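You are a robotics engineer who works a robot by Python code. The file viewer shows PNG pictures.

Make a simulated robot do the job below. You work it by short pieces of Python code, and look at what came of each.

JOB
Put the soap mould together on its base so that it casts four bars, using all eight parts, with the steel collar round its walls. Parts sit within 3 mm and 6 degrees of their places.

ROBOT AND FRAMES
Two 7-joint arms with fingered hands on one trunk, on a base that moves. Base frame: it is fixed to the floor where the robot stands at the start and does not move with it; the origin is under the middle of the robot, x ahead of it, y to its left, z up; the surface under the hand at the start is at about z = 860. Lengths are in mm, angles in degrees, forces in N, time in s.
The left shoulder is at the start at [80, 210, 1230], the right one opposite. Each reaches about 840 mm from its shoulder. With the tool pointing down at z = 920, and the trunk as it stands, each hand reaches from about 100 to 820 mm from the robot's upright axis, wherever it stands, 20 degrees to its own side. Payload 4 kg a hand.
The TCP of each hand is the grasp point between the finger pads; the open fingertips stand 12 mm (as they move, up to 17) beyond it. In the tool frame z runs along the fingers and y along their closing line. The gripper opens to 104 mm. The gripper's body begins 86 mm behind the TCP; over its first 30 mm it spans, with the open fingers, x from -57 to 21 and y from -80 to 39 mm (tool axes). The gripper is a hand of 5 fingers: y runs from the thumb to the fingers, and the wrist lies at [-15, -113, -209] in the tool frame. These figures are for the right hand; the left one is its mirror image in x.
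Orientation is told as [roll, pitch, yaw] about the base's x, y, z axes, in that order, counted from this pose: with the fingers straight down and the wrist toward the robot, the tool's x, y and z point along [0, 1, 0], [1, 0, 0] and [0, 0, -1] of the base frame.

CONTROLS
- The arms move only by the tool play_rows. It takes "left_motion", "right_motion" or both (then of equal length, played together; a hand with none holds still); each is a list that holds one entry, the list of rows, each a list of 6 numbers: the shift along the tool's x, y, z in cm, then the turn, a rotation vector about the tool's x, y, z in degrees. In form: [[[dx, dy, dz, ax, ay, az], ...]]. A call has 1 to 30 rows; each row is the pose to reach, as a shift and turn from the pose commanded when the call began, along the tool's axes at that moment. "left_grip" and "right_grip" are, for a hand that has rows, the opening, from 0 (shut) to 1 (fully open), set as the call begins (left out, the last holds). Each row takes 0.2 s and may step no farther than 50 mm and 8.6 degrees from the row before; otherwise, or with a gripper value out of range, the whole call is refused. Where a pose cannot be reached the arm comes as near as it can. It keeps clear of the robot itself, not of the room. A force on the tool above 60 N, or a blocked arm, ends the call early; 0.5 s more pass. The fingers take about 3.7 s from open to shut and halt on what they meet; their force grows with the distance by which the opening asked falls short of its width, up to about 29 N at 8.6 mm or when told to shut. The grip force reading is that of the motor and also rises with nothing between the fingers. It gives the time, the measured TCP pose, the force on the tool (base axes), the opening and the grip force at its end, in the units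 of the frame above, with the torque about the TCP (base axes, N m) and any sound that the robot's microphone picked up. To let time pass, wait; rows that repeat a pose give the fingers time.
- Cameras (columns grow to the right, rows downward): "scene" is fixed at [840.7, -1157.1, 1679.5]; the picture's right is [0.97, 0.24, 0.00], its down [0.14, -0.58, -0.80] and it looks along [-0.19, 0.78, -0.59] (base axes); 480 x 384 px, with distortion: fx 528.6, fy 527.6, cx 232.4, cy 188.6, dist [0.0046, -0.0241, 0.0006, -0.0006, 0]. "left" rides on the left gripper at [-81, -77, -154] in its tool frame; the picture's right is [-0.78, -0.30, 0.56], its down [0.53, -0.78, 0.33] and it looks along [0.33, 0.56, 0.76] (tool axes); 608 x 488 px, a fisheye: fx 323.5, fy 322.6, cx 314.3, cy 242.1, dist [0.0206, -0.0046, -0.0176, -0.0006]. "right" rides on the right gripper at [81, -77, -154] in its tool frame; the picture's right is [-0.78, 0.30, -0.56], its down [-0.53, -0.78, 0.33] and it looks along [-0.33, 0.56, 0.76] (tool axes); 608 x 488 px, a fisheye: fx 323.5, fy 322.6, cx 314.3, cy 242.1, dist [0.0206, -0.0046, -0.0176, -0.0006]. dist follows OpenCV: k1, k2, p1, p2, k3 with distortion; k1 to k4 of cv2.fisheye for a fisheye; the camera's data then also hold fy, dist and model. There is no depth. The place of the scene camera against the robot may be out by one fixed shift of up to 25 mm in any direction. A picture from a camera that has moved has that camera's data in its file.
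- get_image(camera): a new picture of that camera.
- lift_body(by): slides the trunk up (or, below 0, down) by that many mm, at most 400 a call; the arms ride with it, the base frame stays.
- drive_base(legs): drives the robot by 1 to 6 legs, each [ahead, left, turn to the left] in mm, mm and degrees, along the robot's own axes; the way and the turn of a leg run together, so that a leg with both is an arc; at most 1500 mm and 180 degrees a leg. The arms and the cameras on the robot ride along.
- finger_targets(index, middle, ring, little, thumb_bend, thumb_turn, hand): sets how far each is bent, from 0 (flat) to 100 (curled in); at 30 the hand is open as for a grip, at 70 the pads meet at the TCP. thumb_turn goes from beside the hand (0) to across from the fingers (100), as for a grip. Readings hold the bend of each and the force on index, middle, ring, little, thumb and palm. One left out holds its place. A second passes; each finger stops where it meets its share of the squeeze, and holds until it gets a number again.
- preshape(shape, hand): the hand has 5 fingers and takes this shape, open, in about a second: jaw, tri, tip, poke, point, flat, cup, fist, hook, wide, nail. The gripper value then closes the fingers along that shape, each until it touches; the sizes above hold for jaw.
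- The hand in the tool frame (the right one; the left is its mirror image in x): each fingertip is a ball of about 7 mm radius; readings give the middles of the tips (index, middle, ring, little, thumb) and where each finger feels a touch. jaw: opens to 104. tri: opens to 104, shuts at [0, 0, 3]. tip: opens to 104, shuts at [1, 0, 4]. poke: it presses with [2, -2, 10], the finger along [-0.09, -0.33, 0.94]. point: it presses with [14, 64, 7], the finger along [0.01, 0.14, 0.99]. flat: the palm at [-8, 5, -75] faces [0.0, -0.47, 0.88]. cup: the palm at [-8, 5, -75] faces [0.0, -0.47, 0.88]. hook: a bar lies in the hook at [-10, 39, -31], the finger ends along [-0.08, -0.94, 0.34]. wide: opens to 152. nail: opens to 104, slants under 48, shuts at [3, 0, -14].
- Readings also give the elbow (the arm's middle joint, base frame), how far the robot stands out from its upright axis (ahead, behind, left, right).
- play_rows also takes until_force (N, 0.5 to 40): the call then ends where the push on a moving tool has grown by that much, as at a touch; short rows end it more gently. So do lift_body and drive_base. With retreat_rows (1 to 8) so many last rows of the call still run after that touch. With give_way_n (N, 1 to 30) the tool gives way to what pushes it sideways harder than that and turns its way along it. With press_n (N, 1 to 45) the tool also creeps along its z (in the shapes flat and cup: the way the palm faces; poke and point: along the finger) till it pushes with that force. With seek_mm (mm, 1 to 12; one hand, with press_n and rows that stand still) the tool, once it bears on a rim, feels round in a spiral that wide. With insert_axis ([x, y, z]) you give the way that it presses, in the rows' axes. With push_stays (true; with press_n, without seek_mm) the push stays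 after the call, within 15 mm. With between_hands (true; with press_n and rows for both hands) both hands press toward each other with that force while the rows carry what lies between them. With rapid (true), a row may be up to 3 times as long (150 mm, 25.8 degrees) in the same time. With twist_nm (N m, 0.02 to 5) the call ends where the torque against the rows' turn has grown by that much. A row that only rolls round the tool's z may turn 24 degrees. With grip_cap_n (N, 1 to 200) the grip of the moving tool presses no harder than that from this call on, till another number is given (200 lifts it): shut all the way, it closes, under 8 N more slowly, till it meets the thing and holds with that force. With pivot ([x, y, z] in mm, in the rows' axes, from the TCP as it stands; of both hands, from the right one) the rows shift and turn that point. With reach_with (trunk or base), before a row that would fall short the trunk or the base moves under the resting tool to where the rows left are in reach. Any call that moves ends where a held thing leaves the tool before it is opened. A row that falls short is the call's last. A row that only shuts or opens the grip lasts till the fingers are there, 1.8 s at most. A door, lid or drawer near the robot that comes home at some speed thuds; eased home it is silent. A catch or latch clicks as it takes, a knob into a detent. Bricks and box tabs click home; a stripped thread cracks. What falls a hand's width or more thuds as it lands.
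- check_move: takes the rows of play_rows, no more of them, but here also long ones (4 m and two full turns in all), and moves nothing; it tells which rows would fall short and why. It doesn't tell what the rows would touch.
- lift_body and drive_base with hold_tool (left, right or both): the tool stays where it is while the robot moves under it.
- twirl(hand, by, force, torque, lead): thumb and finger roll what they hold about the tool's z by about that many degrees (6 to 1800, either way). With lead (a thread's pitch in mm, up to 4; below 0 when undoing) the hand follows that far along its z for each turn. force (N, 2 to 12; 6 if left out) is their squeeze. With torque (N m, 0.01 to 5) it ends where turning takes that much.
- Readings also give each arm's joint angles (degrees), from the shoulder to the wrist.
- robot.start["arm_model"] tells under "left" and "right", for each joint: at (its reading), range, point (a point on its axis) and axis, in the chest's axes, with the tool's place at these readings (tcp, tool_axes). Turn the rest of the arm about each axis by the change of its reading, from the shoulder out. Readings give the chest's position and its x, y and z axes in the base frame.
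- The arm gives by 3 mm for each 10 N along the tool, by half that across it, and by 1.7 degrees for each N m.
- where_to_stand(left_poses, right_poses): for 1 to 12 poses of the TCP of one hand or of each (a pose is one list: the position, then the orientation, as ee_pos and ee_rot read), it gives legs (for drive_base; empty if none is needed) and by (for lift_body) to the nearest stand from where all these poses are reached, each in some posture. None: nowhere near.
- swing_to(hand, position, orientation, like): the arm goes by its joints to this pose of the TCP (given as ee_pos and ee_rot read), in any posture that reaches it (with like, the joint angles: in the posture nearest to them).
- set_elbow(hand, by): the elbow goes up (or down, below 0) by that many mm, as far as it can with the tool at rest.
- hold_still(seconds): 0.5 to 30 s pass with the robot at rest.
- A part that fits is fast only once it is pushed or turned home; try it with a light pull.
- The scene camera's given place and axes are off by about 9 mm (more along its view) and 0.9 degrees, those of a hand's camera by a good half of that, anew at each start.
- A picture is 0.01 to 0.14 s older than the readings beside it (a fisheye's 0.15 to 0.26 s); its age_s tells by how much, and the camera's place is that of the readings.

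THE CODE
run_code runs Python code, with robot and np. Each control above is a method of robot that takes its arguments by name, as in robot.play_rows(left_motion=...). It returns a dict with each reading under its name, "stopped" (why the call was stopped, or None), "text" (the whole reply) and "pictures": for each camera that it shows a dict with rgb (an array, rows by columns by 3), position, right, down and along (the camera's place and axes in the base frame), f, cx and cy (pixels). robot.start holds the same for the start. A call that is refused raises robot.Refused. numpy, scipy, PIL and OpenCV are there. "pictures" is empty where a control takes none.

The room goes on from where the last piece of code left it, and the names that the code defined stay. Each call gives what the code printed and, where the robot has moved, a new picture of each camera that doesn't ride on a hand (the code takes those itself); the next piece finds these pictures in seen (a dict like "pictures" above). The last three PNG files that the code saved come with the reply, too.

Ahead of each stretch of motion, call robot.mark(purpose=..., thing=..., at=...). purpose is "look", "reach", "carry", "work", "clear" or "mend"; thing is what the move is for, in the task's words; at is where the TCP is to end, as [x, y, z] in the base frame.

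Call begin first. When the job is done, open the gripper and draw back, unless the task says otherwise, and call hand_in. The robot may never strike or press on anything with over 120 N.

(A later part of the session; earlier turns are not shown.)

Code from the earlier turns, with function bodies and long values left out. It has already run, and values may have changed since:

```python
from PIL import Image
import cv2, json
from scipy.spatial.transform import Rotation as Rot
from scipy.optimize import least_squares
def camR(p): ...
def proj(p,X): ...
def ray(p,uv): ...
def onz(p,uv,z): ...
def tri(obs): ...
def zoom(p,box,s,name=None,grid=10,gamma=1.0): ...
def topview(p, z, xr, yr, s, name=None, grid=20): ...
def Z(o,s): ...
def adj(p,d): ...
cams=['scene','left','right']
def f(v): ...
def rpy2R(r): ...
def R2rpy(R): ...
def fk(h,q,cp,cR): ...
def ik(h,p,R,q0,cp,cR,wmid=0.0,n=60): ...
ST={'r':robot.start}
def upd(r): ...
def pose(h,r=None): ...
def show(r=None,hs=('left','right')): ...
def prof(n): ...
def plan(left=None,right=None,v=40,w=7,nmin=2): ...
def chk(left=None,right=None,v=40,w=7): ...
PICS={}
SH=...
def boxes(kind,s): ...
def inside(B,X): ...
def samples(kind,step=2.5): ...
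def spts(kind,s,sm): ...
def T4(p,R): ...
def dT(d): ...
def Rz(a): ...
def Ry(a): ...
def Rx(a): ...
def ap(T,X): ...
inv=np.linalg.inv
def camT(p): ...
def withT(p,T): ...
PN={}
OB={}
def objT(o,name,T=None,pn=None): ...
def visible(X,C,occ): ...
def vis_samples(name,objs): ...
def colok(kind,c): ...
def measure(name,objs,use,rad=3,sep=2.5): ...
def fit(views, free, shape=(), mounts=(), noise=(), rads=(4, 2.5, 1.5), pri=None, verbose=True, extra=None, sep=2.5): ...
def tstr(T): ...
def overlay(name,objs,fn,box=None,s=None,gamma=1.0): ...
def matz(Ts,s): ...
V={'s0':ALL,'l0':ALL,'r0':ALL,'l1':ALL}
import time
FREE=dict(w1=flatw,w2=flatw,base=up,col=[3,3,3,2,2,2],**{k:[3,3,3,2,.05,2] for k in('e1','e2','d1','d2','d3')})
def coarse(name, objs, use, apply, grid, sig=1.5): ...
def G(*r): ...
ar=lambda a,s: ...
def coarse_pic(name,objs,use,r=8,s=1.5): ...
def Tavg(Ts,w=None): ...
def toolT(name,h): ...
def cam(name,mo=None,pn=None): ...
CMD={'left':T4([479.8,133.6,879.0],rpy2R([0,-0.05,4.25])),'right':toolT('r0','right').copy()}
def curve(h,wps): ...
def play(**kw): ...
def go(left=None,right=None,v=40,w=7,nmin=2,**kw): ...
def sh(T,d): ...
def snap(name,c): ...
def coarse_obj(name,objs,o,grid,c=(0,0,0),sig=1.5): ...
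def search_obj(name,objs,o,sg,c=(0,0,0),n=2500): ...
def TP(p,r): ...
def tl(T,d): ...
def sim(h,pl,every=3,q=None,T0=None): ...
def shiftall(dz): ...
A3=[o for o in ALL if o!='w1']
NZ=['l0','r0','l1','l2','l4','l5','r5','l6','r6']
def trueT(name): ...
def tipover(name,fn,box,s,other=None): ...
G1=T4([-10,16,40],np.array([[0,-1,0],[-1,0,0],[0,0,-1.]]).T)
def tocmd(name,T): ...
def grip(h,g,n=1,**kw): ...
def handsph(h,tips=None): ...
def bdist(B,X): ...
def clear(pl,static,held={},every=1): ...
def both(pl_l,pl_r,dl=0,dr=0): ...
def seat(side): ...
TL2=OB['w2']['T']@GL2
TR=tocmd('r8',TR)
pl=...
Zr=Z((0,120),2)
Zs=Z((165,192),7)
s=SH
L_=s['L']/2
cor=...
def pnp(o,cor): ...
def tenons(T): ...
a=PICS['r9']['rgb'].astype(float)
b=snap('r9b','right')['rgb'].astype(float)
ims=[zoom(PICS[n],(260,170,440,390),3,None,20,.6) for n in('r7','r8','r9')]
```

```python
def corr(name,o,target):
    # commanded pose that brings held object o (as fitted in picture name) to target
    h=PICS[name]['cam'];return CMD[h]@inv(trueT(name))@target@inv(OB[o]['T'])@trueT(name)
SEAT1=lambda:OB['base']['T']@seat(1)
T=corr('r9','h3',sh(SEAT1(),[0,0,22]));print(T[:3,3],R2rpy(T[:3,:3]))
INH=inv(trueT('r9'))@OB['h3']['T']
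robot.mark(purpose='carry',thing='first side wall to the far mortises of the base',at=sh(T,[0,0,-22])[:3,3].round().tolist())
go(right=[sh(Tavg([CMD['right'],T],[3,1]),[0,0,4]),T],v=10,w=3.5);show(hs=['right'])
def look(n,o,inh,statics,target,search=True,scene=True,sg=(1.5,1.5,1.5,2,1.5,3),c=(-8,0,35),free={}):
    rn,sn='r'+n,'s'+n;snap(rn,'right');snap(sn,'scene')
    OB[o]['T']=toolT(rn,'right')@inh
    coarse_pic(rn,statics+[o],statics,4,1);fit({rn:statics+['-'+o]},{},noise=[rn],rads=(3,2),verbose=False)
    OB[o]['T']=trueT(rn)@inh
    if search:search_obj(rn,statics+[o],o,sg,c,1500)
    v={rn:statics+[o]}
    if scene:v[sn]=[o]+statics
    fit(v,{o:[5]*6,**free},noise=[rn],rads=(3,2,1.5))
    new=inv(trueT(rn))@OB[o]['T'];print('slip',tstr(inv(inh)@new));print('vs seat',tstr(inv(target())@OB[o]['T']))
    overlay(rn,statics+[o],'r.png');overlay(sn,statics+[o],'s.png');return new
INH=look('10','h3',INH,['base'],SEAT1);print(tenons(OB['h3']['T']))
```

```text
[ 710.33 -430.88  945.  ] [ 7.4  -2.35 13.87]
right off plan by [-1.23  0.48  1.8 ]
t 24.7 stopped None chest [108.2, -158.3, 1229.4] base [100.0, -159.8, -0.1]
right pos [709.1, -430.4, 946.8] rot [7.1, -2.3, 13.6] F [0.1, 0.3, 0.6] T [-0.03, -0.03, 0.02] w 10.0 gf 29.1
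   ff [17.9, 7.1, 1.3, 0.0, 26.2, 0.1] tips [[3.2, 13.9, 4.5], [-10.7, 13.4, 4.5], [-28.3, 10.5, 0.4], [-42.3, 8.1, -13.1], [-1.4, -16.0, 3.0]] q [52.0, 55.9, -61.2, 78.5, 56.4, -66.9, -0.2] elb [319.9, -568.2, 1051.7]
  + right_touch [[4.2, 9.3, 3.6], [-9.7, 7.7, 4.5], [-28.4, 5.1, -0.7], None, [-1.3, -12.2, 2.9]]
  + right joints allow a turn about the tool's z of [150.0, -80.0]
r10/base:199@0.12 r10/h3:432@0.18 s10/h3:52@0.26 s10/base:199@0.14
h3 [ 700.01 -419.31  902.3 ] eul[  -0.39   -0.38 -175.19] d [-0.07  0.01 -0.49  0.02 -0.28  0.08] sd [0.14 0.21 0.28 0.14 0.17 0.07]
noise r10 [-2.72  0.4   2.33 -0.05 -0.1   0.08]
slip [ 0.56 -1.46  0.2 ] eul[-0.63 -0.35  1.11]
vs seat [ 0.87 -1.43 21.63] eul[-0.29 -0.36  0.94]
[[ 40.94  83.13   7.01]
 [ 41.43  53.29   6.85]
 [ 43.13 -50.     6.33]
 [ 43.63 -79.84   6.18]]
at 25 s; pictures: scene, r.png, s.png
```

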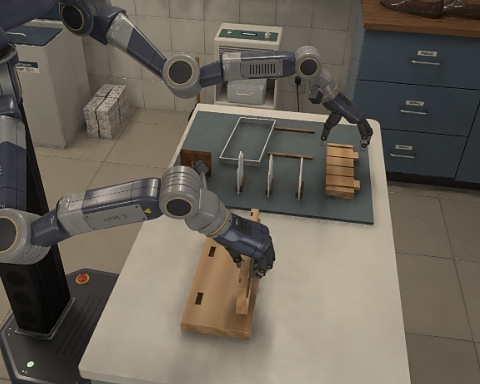

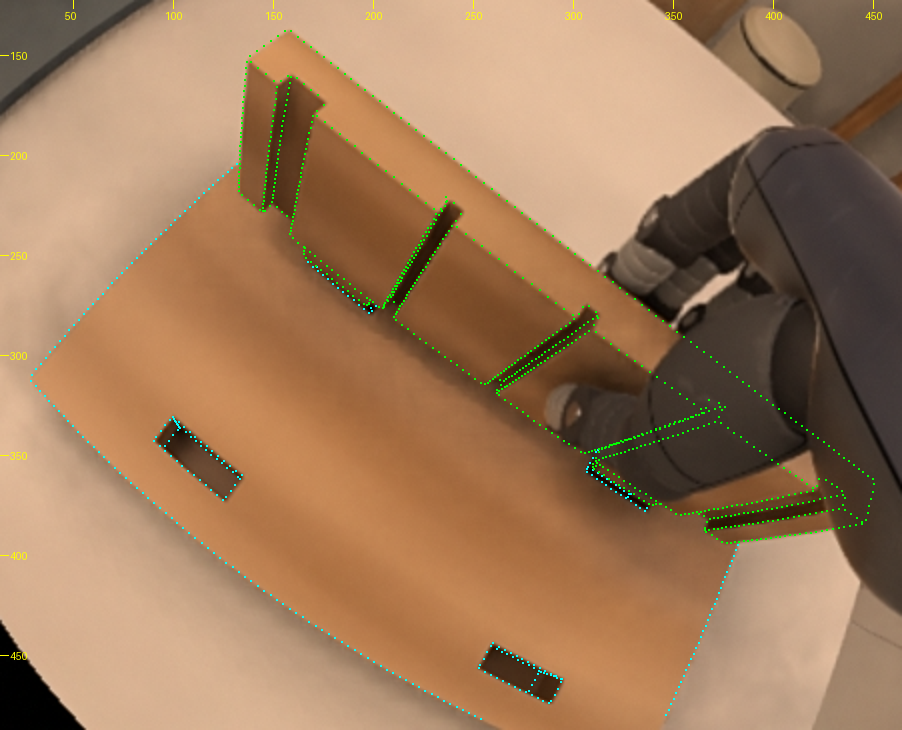

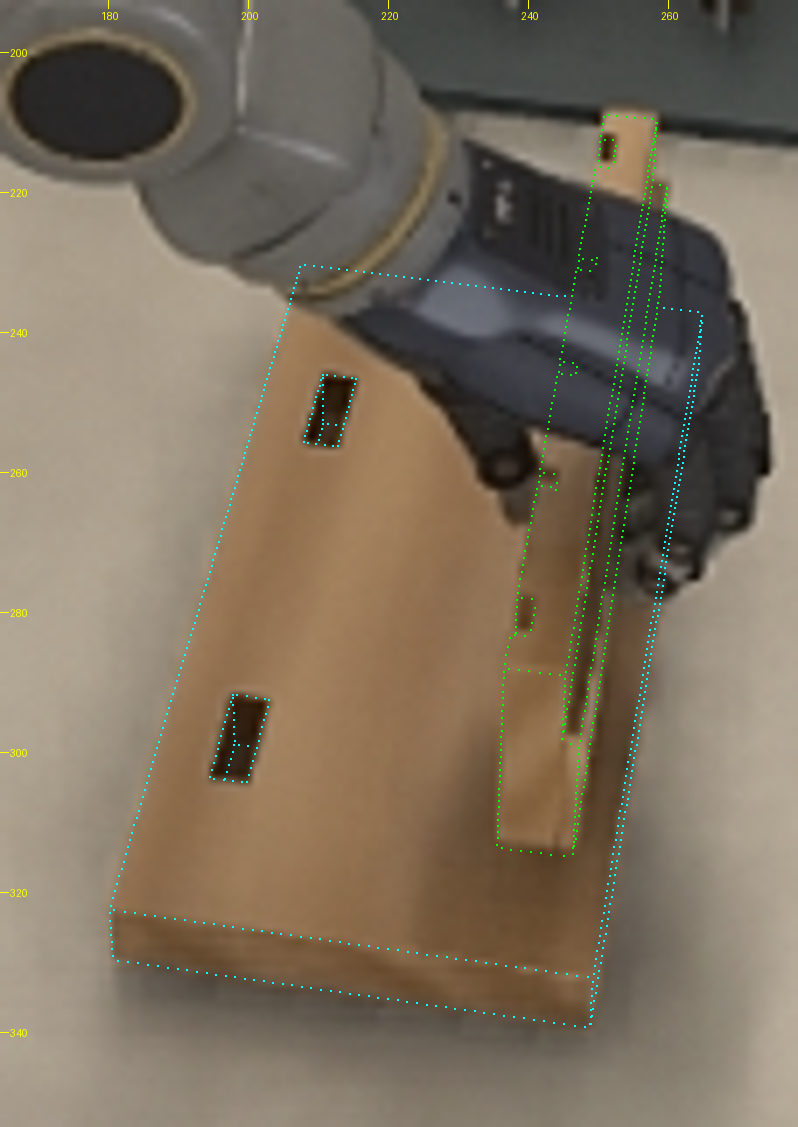

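```python
print(coarse_pic('l9',A3,['w2','d3'],4,1))
OB['h3a']=dict(kind='wall',T=OB['tmp']['T'].copy())
V.update(l9=A3,r9=['base','h3a'],s9=['h3a','base','w2'],r10=['base','h3'],s10=['h3','base'],l8=['h2'],r8=A3+['h2'],s8=['h2'])
FREE.update(h2=[5]*6,h3=[5]*6,h3a=[5]*6);NZ+=['l8','r8','l9','r9','r10']
print(coarse_pic('r8',V['r8'],['w2','base','col'],4,1));OB['h2']['T']=trueT('r8')@OB['w1R']['T'];print(coarse_pic('l8',['h2'],['h2'],4,1))
t=time.time();fit(V,FREE,shape=list(SH),mounts=cams,noise=NZ,extra=matz,rads=(2.5,1.5));print(time.time()-t)
print('vs seat',tstr(inv(SEAT1())@OB['h3']['T']));print(tenons(OB['h3']['T']))
overlay('l9',['w2'],'l.png');overlay('r10',['base','h3'],'r.png',(80,200,260,380),7,.7)
```

```text
(array([0., 3., 2., 0., 0., 0.]), np.float64(13.361634079873445), np.float64(7.38119858107074))
(array([0., 2., 1., 0., 0., 0.]), np.float64(15.927998437238111), np.float64(12.53648972894736))
(array([-3., -4.,  2.,  0.,  0.,  0.]), np.float64(9.348801301368828), np.float64(4.263666186955947))
s0/w1:33@0.06 s0/w2:102@0.14 s0/base:281@0.13 s0/e1:89@0.17 s0/e2:13@0.04 s0/d1:18@0.23 s0/d2:9@0.12 l0/w1:370@0.11 l0/w2:344@0.13 l0/base:182@0.10 l0/col:170@0.07 l0/e1:83@0.56 l0/e2:114@0.16 l0/d1:74@0.10 l0/d2:34@0.13 l0/d3:32@0.22 r0/w1:8@0.03 r0/w2:73@0.17 r0/base:438@0.09 r0/col:25@0.07 r0/e1:163@0.18 r0/e2:54@0.18 r0/d1:46@0.10 r0/d2:22@0.07 r0/d3:10@0.07 l1/w1:431@0.10 l1/w2:283@0.15 l1/col:416@0.07 l1/e2:82@0.11 l1/d1:85@0.12 l1/d2:5@0.17 l2/w1:522@0.12 l2/w2:184@0.14 l2/col:218@0.04 l2/e2:25@0.09 l4/w2:408@0.13 l4/base:21@0.76 l4/col:151@0.12 l4/e1:16@0.08 l4/e2:52@0.09 l4/d1:79@0.09 l4/d2:74@0.10 l4/d3:13@0.22 l4/w1L:554@0.12 l5/w2:134@0.16 l5/base:124@0.12 l5/col:130@0.09 l5/e1:92@0.24 l5/e2:114@0.19 l5/d2:40@0.09 l5/d3:103@0.14 l5/h0:546@0.11 r5/w2:48@0.10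 r5/base:478@0.12 r5/d2:1@0.09 s5/w2:102@0.14 s5/base:280@0.11 s5/e1:82@0.18 s5/e2:13@0.23 s5/d1:22@0.73 s5/d2:9@0.18 s5/h0:86@0.77 l6/h1:392@0.22 r6/w2:290@0.07 r6/base:270@0.09 r6/col:139@0.05 r6/e2:102@0.22 r6/d1:16@0.18 r6/d3:92@0.08 r6/h1:236@0.15 s6/h1:86@0.13 s6/base:276@0.12 s6/w2:103@0.14 l9/w2:384@0.09 l9/d3:90@0.20 r9/base:256@0.12 r9/h3a:405@0.14 s9/h3a:113@0.41 s9/base:215@0.12 s9/w2:105@0.14 r10/base:199@0.10 r10/h3:434@0.13 s10/h3:51@0.25 s10/base:198@0.13 l8/h2:411@0.20 r8/w2:300@0.10 r8/base:257@0.09 r8/col:266@0.11 r8/e2:86@0.19 r8/d1:5@0.15 r8/d2:24@0.19 r8/h2:239@0.19 s8/h2:63@0.19
w1 [448.02  94.5  887.29] eul[  -0.    -90.   -175.56] d [ 0.85  1.03 -1.01  0.05  0.   -0.01] sd [0.59 0.88 0.62 0.09 0.05 0.04]
w2 [898.18  30.64 887.48] eul[  0.02 -90.11   3.68] d [ 0.89 -0.39  2.11  0.09 -0.01 -0.  ] sd [0.61 0.9  0.69 0.1  0.05 0.04]
base [ 664.99 -422.66  881.69] eul[0.1  0.03 3.95] d [-1.03  0.42  1.01  0.    0.01  0.08] sd [0.68 0.91 0.64 0.04 0.05 0.09]
col [601.88 107.74 886.18] eul[-0.07 -4.22 -1.54] d [-1.3  -1.02  0.88 -0.05  0.04  0.04] sd [0.59 0.86 0.61 0.11 0.13 0.09]
e1 [ 504.   -147.64  867.42] eul[0.08 0.   3.91] d [-0.96 -0.26  0.8  -0.03  0.    0.09] sd [0.58 0.86 0.64 0.21 0.05 0.28]
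e2 [499.24 -77.27 867.16] eul[-0.12  0.02  4.02] d [-1.   -0.48  0.82 -0.04  0.    0.03] sd [0.56 0.85 0.65 0.17 0.05 0.18]
d1 [621.52 -93.7  867.27] eul[  2.11   0.02 -86.08] d [ 0.21 -1.18  0.82  0.11  0.    0.05] sd [0.86 0.73 0.65 0.38 0.05 0.23]
d2 [697.07 -88.72 867.28] eul[  2.29  -0.02 -86.11] d [ 0.26 -1.3   0.86  0.15  0.    0.12] sd [0.86 0.74 0.66 0.41 0.05 0.34]
d3 [771.75 -83.64 867.23] eul[  2.05   0.   -85.94] d [ 0.14 -2.14  0.92 -0.31  0.01  0.14] sd [0.85 0.67 0.65 0.22 0.05 0.28]
w1L [-36.41 -33.46  -7.01] eul[ 0.35 90.11 88.92] d [ 0.44  0.74 -0.89  0.04  0.06 -0.04] sd [0.59 0.89 0.59 0.09 0.16 0.1 ]
h0 [ 572.14  -84.04 1004.93] eul[  -0.67  -89.85 -174.23] d [ 0.62  0.24 -1.26  0.05  0.06 -0.04] sd [0.59 0.83 0.55 0.09 0.17 0.11]
h1 [ 667.76 -185.26 1067.27] eul[  -0.15   -7.98 -178.05] d [ 1.2  -0.18 -0.41  0.06 -0.05  0.  ] sd [0.6  0.87 0.65 0.14 0.17 0.09]
h2 [ 665.63 -183.4  1066.92] eul[   0.21   -8.54 -179.33] d [ 2.15 -0.96  1.3   0.1   0.06  0.05] sd [0.6  0.86 0.59 0.11 0.16 0.08]
h3 [ 698.65 -418.82  903.37] eul[  -0.33   -0.41 -175.12] d [ 1.31 -0.62  1.06  0.07 -0.03  0.06] sd [0.69 0.92 0.7  0.16 0.19 0.11]
h3a [ 703.01 -432.3   906.82] eul[  7.37  -0.57 175.31] d [ 1.28 -0.26  1.16  0.05 -0.03  0.08] sd [0.72 0.91 0.7  0.15 0.19 0.11]
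{'L': (220.95, 0.3), 'H': (70.28, 0.11), 'T': (15.89, 0.06), 'gd': (5.02, 0.07), 'ld': (4.3, 0.21), 'hl': (45.0, 1.0), 't0': (3.5, 0.15), 'tt': (9.31, 0.41), 'tl': (14.96, 0.06), 'ty': (66.33, 0.11), 'tw': (29.75, 0.16), 'ge': (92.48, 0.13), 'gew': (12.86, 0.05), 'gs': (43.21, 0.06), 'gw': (4.8, 0.03), 'bL': (260.86, 0.39), 'bW': (130.19, 0.23), 'bH': (21.06, 0.23), 'mx': (43.19, 0.1), 'mw': (10.72, 0.15), 'ml': (30.91, 0.23), 'eW': (78.55, 0.31), 'eT': (11.26, 0.12), 'eH': (72.24, 0.37), 'dW': (79.25, 0.29), 'dT': (3.89, 0.1), 'dH': (72.22, 0.36), 'dtw': (31.54, 0.33), 'dth': (22.13, 0.18), 'cL': (230.4, 0.43), 'cW': (111.69, 0.22), 'cT': (3.69, 0.06), 'cH': (16.0, 1.0)}
mount scene [-5.02 -1.51  3.58 -0.79  0.98 -0.36] [2.06 2.63 2.13 0.12 0.09 0.08]
mount left [-1.43 -0.33  0.72 -0.08 -0.09 -0.18] [0.83 0.69 0.65 0.07 0.07 0.07]
mount right [ 3.37  0.32 -4.61  0.47  0.04 -0.44] [0.9  0.82 0.78 0.08 0.08 0.09]
noise l0 [-0.07 -0.11  0.24  0.01 -0.05  0.03]
noise r0 [-1.3  -0.82 -0.21  0.03  0.01 -0.05]
noise l1 [-1.26  0.84  1.06  0.04 -0.02  0.03]
noise l2 [ 0.59 -0.38 -2.99  0.12  0.02 -0.05]
noise l4 [ 0.02  0.19  0.96  0.03  0.04 -0.01]
noise l5 [ 2.59 -0.81  0.06 -0.12  0.02 -0.07]
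noise r5 [ 1.68 -1.14 -1.86 -0.01  0.1  -0.09]
noise l6 [-0.76 -0.31 -0.34 -0.02  0.04  0.01]
noise r6 [ 0.58  0.46  0.2  -0.03 -0.01  0.04]
noise l8 [-1.64 -1.19  0.53 -0.03 -0.08  0.06]
noise r8 [ 1.09  0.47 -0.26  0.01 -0.04 -0.01]
noise l9 [ 0.62  1.86  0.42 -0.04  0.03 -0.02]
noise r9 [-0.44  0.95  0.13 -0.    0.01 -0.02]
noise r10 [-1.75 -0.13  1.39 -0.03 -0.08  0.05]
7.004133462905884
vs seat [ 1.2  -1.55 21.7 ] eul[-0.22 -0.38  0.93]
[[ 40.57  82.94   7.  ]
 [ 41.06  53.19   6.89]
 [ 42.72 -49.7    6.48]
 [ 43.21 -79.45   6.37]]
at 25 s; pictures: l.png, r.png
```

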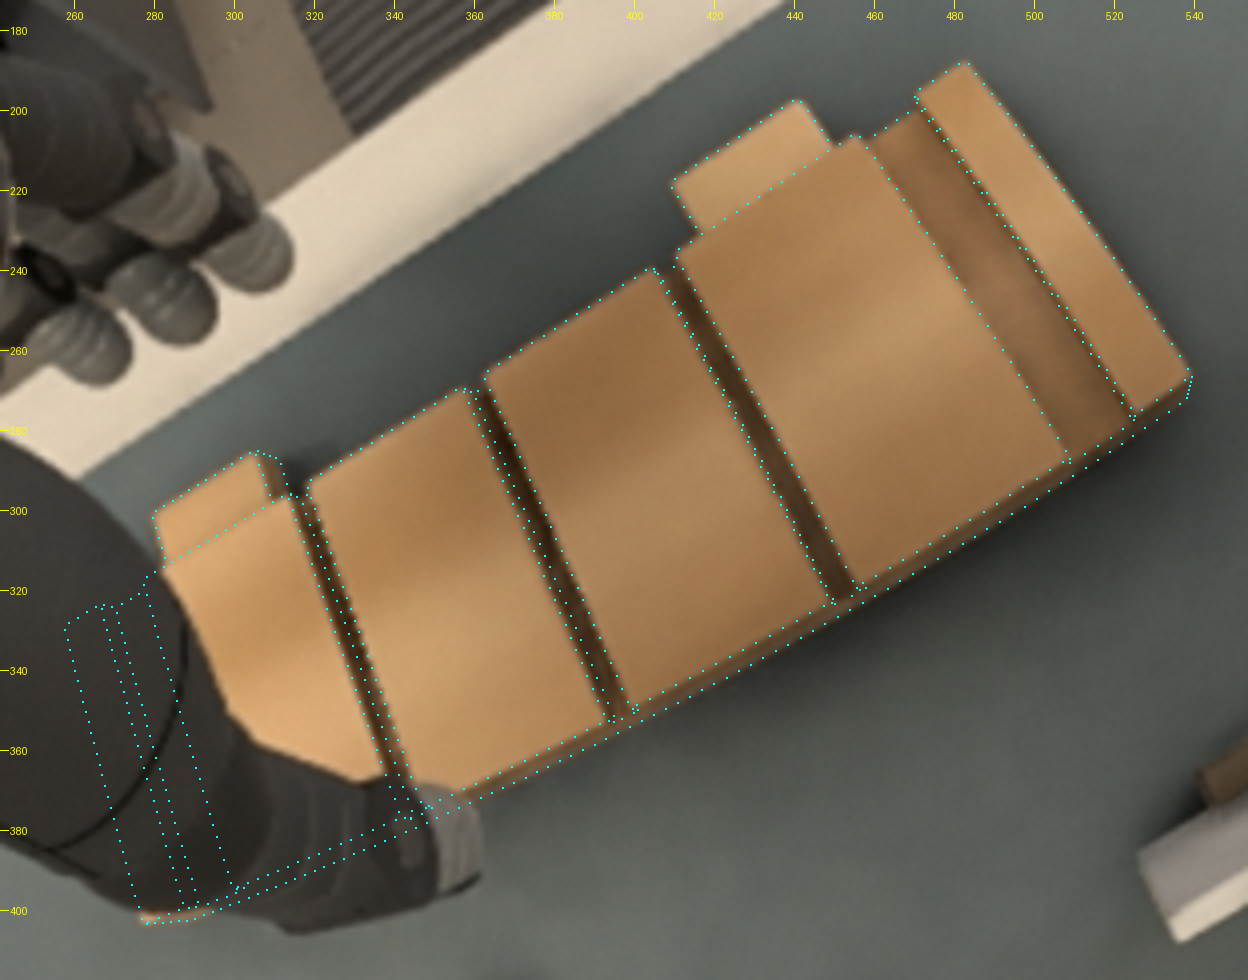

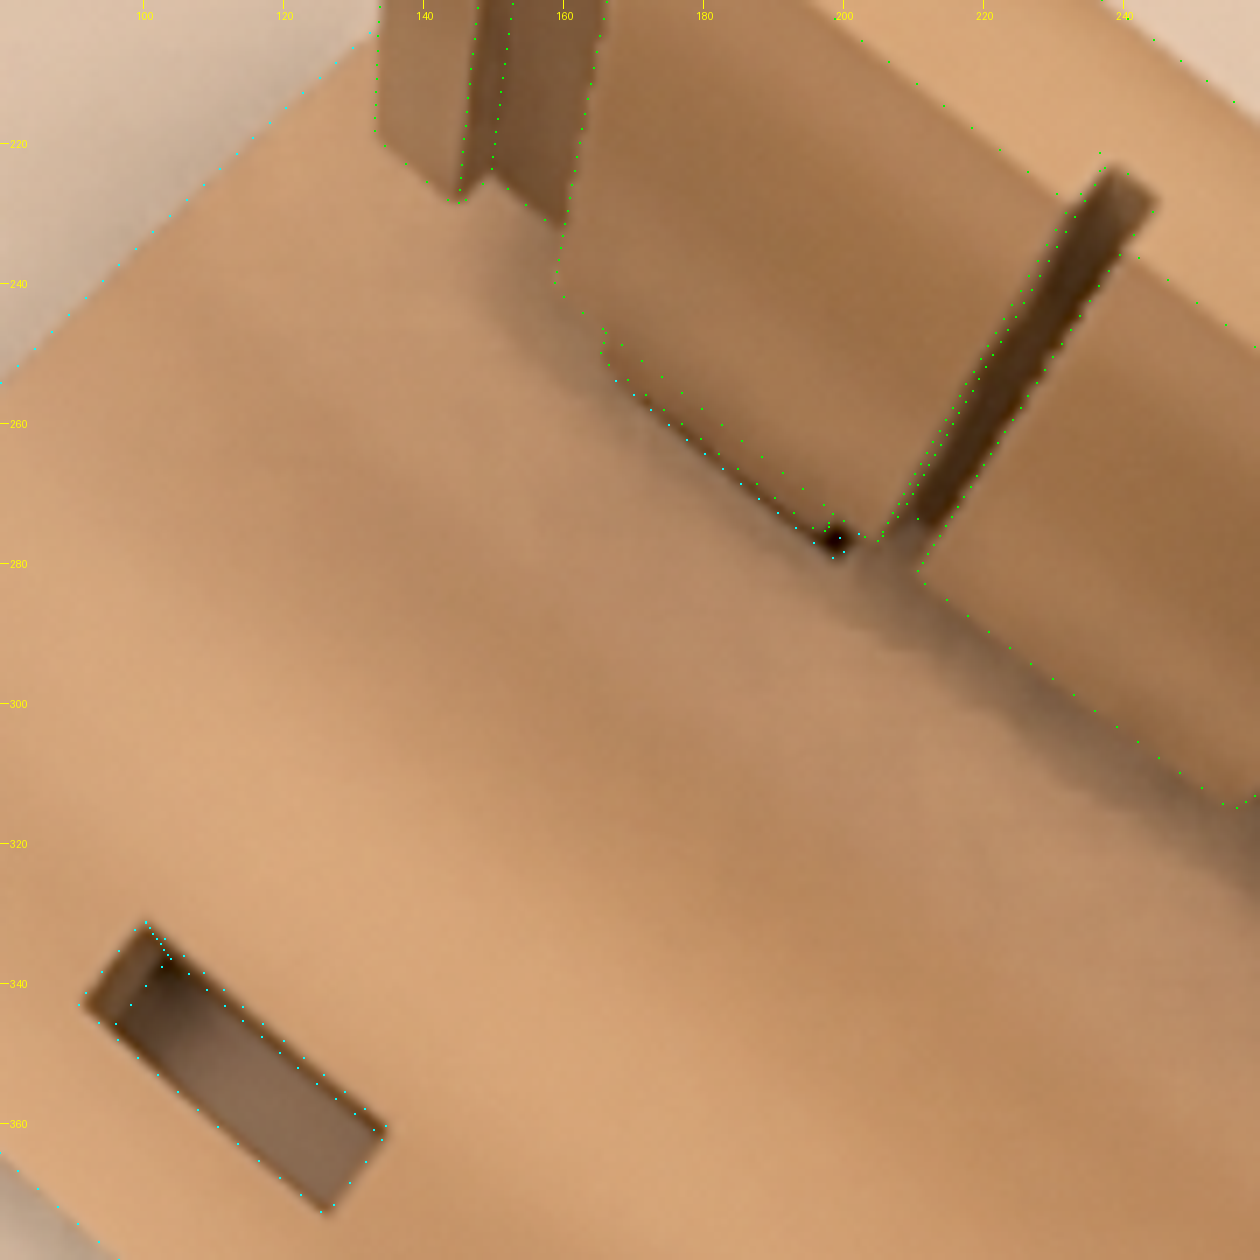

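```python
INH=inv(trueT('r10'))@OB['h3']['T']
T=corr('r10','h3',sh(SEAT1(),[0,0,17]))
go(right=[T],v=5,w=2);show(hs=['right'])
INH=look('11','h3',INH,['base'],SEAT1,sg=(.5,.5,.5,.7,.5,1));print(tenons(OB['h3']['T']))
```

```text
right off plan by [-2.54  0.55  1.44]
t 25.3 stopped None chest [108.2, -158.3, 1229.4] base [100.0, -159.8, -0.1]
right pos [708.4, -431.7, 942.1] rot [7.0, -2.7, 13.1] F [-0.4, -0.2, 0.0] T [-0.03, 0.05, 0.01] w 10.0 gf 29.2
   ff [18.0, 7.1, 1.2, 0.1, 26.1, 0.0] tips [[3.2, 13.9, 4.5], [-10.7, 13.4, 4.5], [-28.3, 10.5, 0.4], [-42.3, 8.1, -13.1], [-1.4, -16.0, 3.0]] q [52.3, 55.2, -61.3, 78.5, 55.8, -66.0, -0.3] elb [318.3, -570.6, 1050.4]
  + right_touch [[3.9, 10.0, 3.4], [-9.5, 7.9, 3.9], [-27.8, 5.4, -0.6], None, [-1.3, -11.7, 3.1]]
  + right joints allow a turn about the tool's z of [150.0, -80.0]
r11/base:198@0.19 r11/h3:428@0.12 s11/h3:45@0.29 s11/base:200@0.13
h3 [ 698.72 -419.23  902.76] eul[  -0.33   -0.04 -175.33] d [ 0.23  0.   -0.1   0.03 -0.44  0.16] sd [0.15 0.2  0.28 0.14 0.17 0.08]
noise r11 [ 0.23 -0.22 -2.17  0.11  0.05 -0.38]
slip [-0.03  0.01 -0.04] eul[0.01 0.01 0.01]
vs seat [ 1.16 -1.14 21.09] eul[-0.23 -0.01  0.73]
[[ 40.99  82.51   6.46]
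 [ 41.37  52.76   6.34]
 [ 42.68 -50.14   5.92]
 [ 43.06 -79.89   5.8 ]]
at 25 s; pictures: scene, r.png, s.png
```

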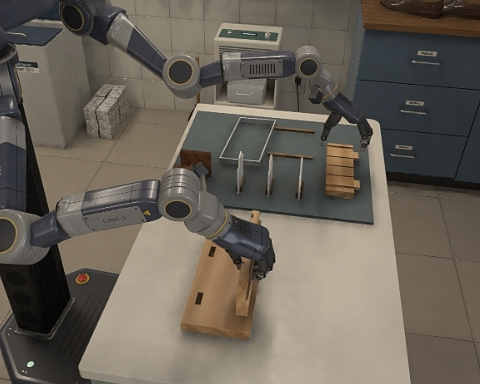

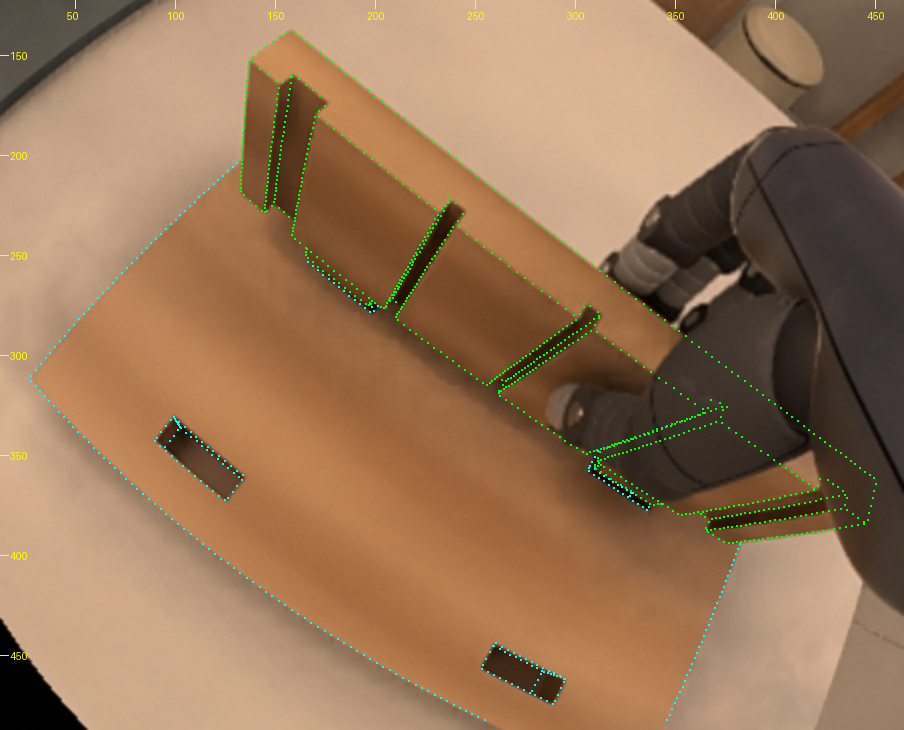

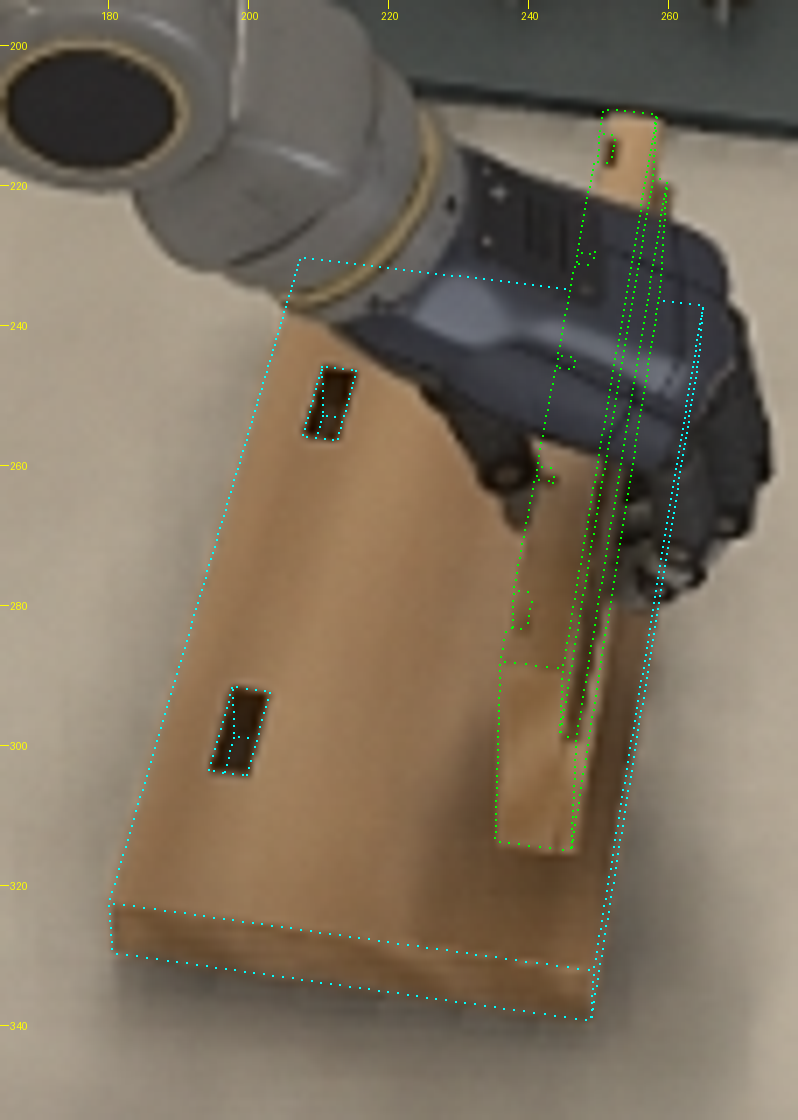

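```python
print(PICS['r11']['age_s'])
INH=look('11','h3',INH,['base'],SEAT1,sg=(.5,.5,.5,.7,.5,1));print(tenons(OB['h3']['T']),PICS['r11']['age_s'])
```

```text
0.225
r11/base:199@0.17 r11/h3:431@0.11 s11/h3:46@0.33 s11/base:198@0.15
h3 [ 698.72 -419.23  902.77] eul[  -0.33   -0.05 -175.32] d [-0.01 -0.08 -0.38 -0.02 -0.31  0.07] sd [0.15 0.2  0.27 0.14 0.17 0.08]
noise r11 [ 0.23 -0.22 -2.17  0.11  0.05 -0.38]
slip [ 0.  0. -0.] eul[ 0. -0. -0.]
vs seat [ 1.16 -1.14 21.1 ] eul[-0.23 -0.01  0.73]
[[ 40.98  82.5    6.46]
 [ 41.36  52.75   6.34]
 [ 42.68 -50.15   5.93]
 [ 43.06 -79.9    5.81]] 0.225
at 25 s; pictures: r.png, s.png
```

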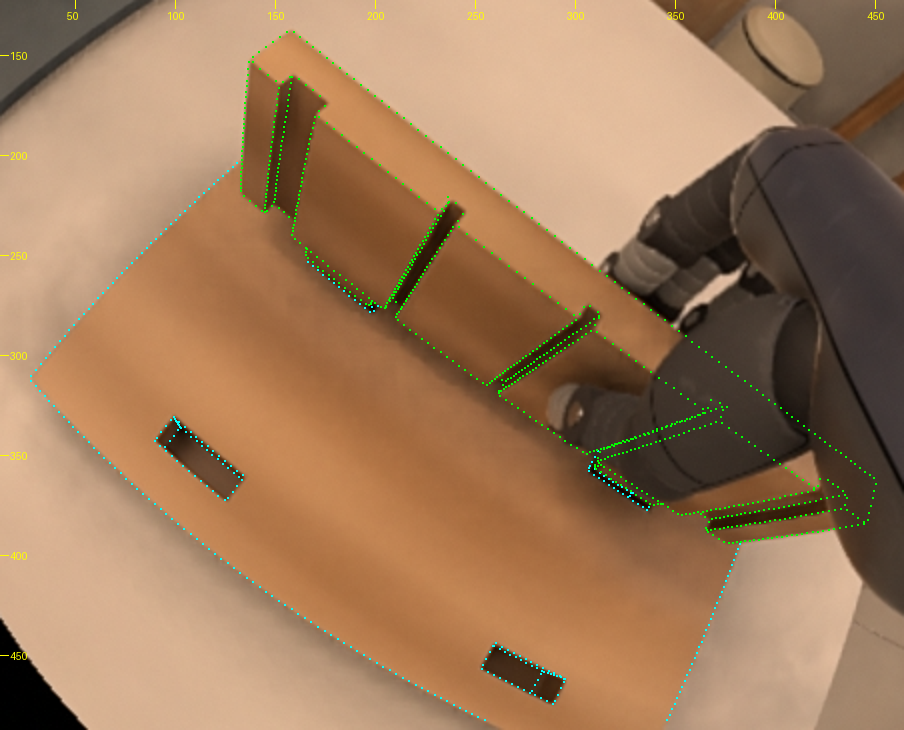

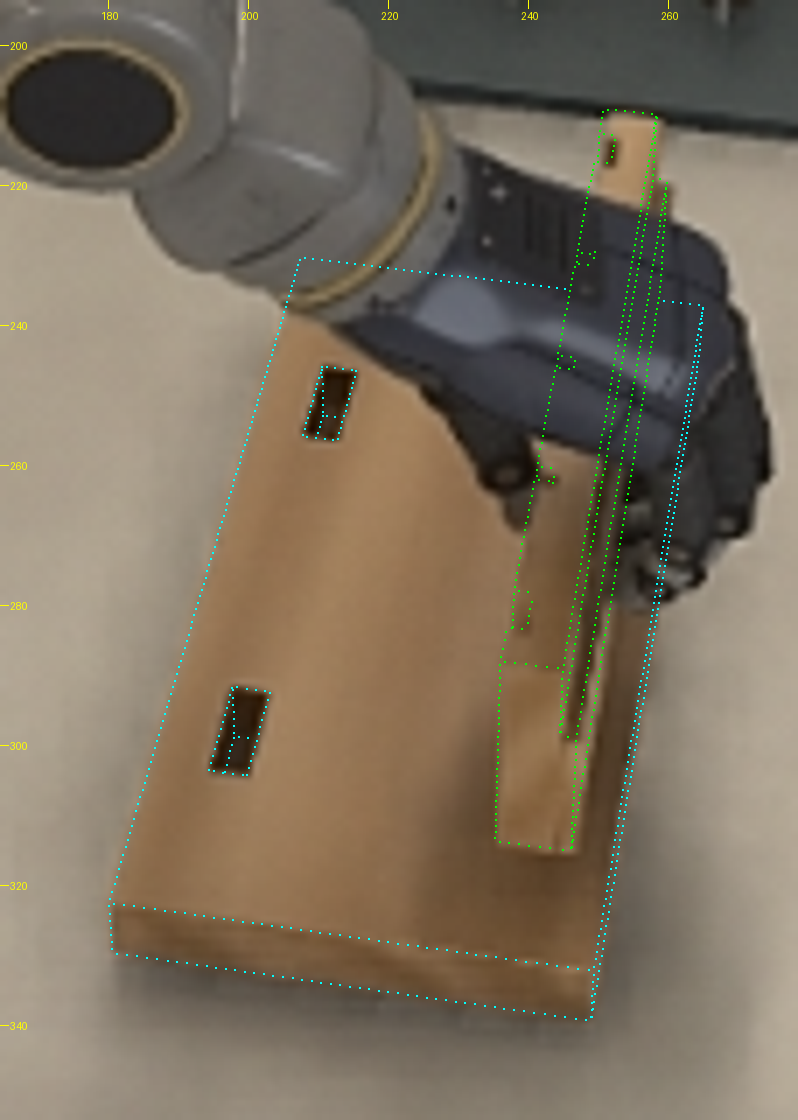

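```python
upd(robot.hold_still(seconds=0.5));show(hs=['right'])
INH=look('11','h3',INH,['base'],SEAT1,sg=(.5,.5,.5,.7,.5,1));print(tenons(OB['h3']['T']),PICS['r11']['age_s'])
```

```text
t 25.8 stopped None chest [108.2, -158.3, 1229.4] base [100.0, -159.8, -0.1]
right pos [708.4, -431.8, 942.0] rot [7.0, -2.6, 13.1] F [0.8, 0.3, -0.2] T [-0.02, 0.0, 0.0] w 10.0 gf 28.5
   ff [18.0, 7.2, 1.2, 0.0, 26.1, 0.1] tips [[3.2, 13.9, 4.5], [-10.7, 13.4, 4.5], [-28.3, 10.5, 0.4], [-42.3, 8.1, -13.1], [-1.4, -16.0, 3.0]] q [52.3, 55.2, -61.3, 78.5, 55.9, -66.0, -0.4] elb [318.3, -570.6, 1050.4]
  + left_mean force [0.15, -0.48, -0.21]
  + right_mean force [0.31, 0.35, 0.08]
  + right_touch [[3.9, 10.6, 4.1], [-10.1, 8.1, 4.3], [-27.3, 5.3, 0.2], None, [-1.8, -12.3, 3.2]]
r11/base:202@0.10 r11/h3:428@0.13 s11/h3:46@0.11 s11/base:200@0.13
h3 [ 699.71 -419.86  900.68] eul[  -0.33   -0.06 -175.64] d [ 0.38 -0.12 -0.34 -0.07 -0.57  0.  ] sd [0.14 0.19 0.27 0.14 0.17 0.07]
noise r11 [-0.84  0.49 -0.29 -0.02 -0.04 -0.09]
slip [ 0.06 -0.06 -0.02] eul[-0.07 -0.07 -0.01]
vs seat [ 0.22 -0.44 19.01] eul[-0.23 -0.03  0.41]
[[ 42.38  81.77   4.37]
 [ 42.59  52.01   4.25]
 [ 43.34 -50.89   3.84]
 [ 43.55 -80.64   3.72]] 0.234
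at 26 s; pictures: scene, r.png, s.png
```

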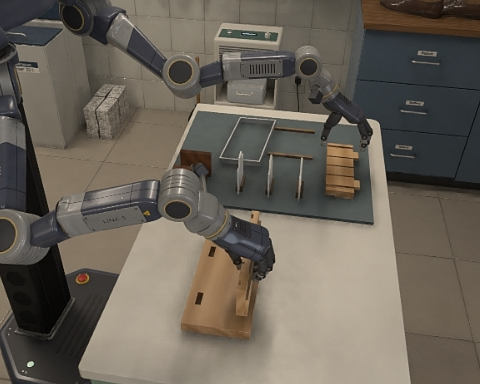

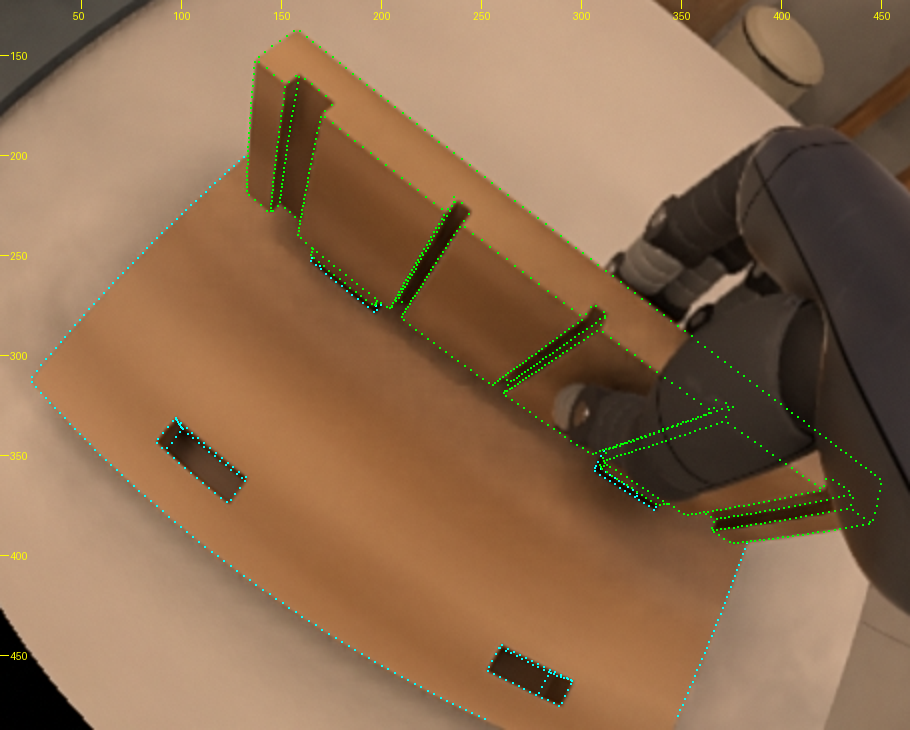

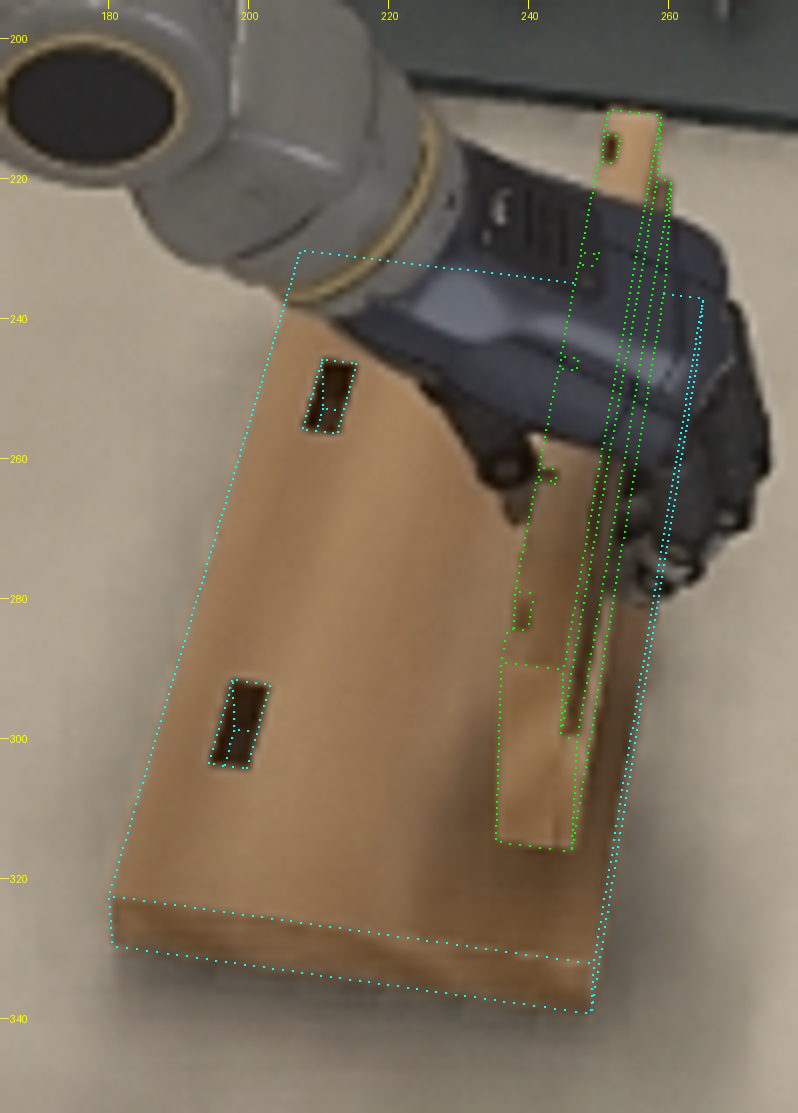

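```python
def rows_to(h,Ts):
    out=[]
    for T in Ts:
        D=inv(CMD[h])@T;out.append(np.r_[D[:3,3]/10,np.degrees(Rot.from_matrix(D[:3,:3]).as_rotvec())].round(4).tolist())
    return {h+'_motion':[out]}
T=corr('r11','h3',SEAT1())
robot.mark(purpose='work',thing='first side wall into the far mortises',at=T[:3,3].round().tolist())
play(**rows_to('right',[sh(T,[0,0,z]) for z in(17.5,16,14,11,7,3,0,-2.5)]),until_force=6);show(hs=['right'])
INH=look('12','h3',INH,['base'],SEAT1,sg=(.7,.7,.7,1,.5,1));print(tenons(OB['h3']['T']))
```

```text
right reset; off plan by [-0.7   0.26 18.91]
STOPPED stopped in row 6 (right hand): the force on the tool changed by as much as was asked; the commanded pose now lies on the row's line, as far along as the tool got
t 27.5 stopped stopped in row 6 (right hand): the force on the tool changed by as much as was asked; the commanded pose now lies on the row's line, as far along as the tool got chest [107.9, -158.2, 1229.3] base [100.0, -159.8, -0.1]
right pos [710.0, -432.2, 938.3] rot [6.9, -2.6, 12.6] F [-0.2, 0.1, 0.7] T [-0.07, 0.01, 0.04] w 9.9 gf 28.9
   ff [16.4, 7.1, 2.9, 1.3, 27.7, 0.0] tips [[9.2, 13.6, 3.8], [-10.5, 12.2, 4.7], [-28.8, 11.1, 0.2], [-41.5, 11.7, -13.3], [2.3, -16.3, 2.7]] q [52.1, 54.6, -61.2, 78.3, 54.9, -65.8, 0.1] elb [316.8, -565.8, 1046.6]
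  + right_touch [[9.8, 9.3, 3.7], [-10.5, 7.9, 4.2], [-28.2, 5.9, 0.1], [-41.9, 5.8, -12.6], [2.0, -11.9, 3.2]]
  + right joints allow a turn about the tool's z of [150.0, -80.0]
  + stopped in row 6 (right hand) the force on the tool changed by as much as was asked; the commanded pose now lies on the row's line, as far along as the tool got
r12/base:195@0.10 r12/h3:184@0.22 s12/h3:32@0.62 s12/base:197@0.14
h3 [ 699.89 -423.63  897.32] eul[   3.22    2.05 -173.32] d [-0.74  2.    2.77  1.09  1.25  0.32] sd [0.26 0.26 0.47 0.21 0.32 0.12]
noise r12 [-0.68  0.78  0.78 -0.02 -0.02 -0.  ]
slip [0.62 4.35 1.27] eul[3.46 2.21 2.81]
vs seat [ 0.29  3.34 15.66] eul[3.32 2.08 2.73]
[[ 39.6   77.2   -3.68]
 [ 41.02  47.53  -1.95]
 [ 45.92 -55.09   4.02]
 [ 47.34 -84.75   5.74]]
at 28 s; pictures: scene, r.png, s.png
```

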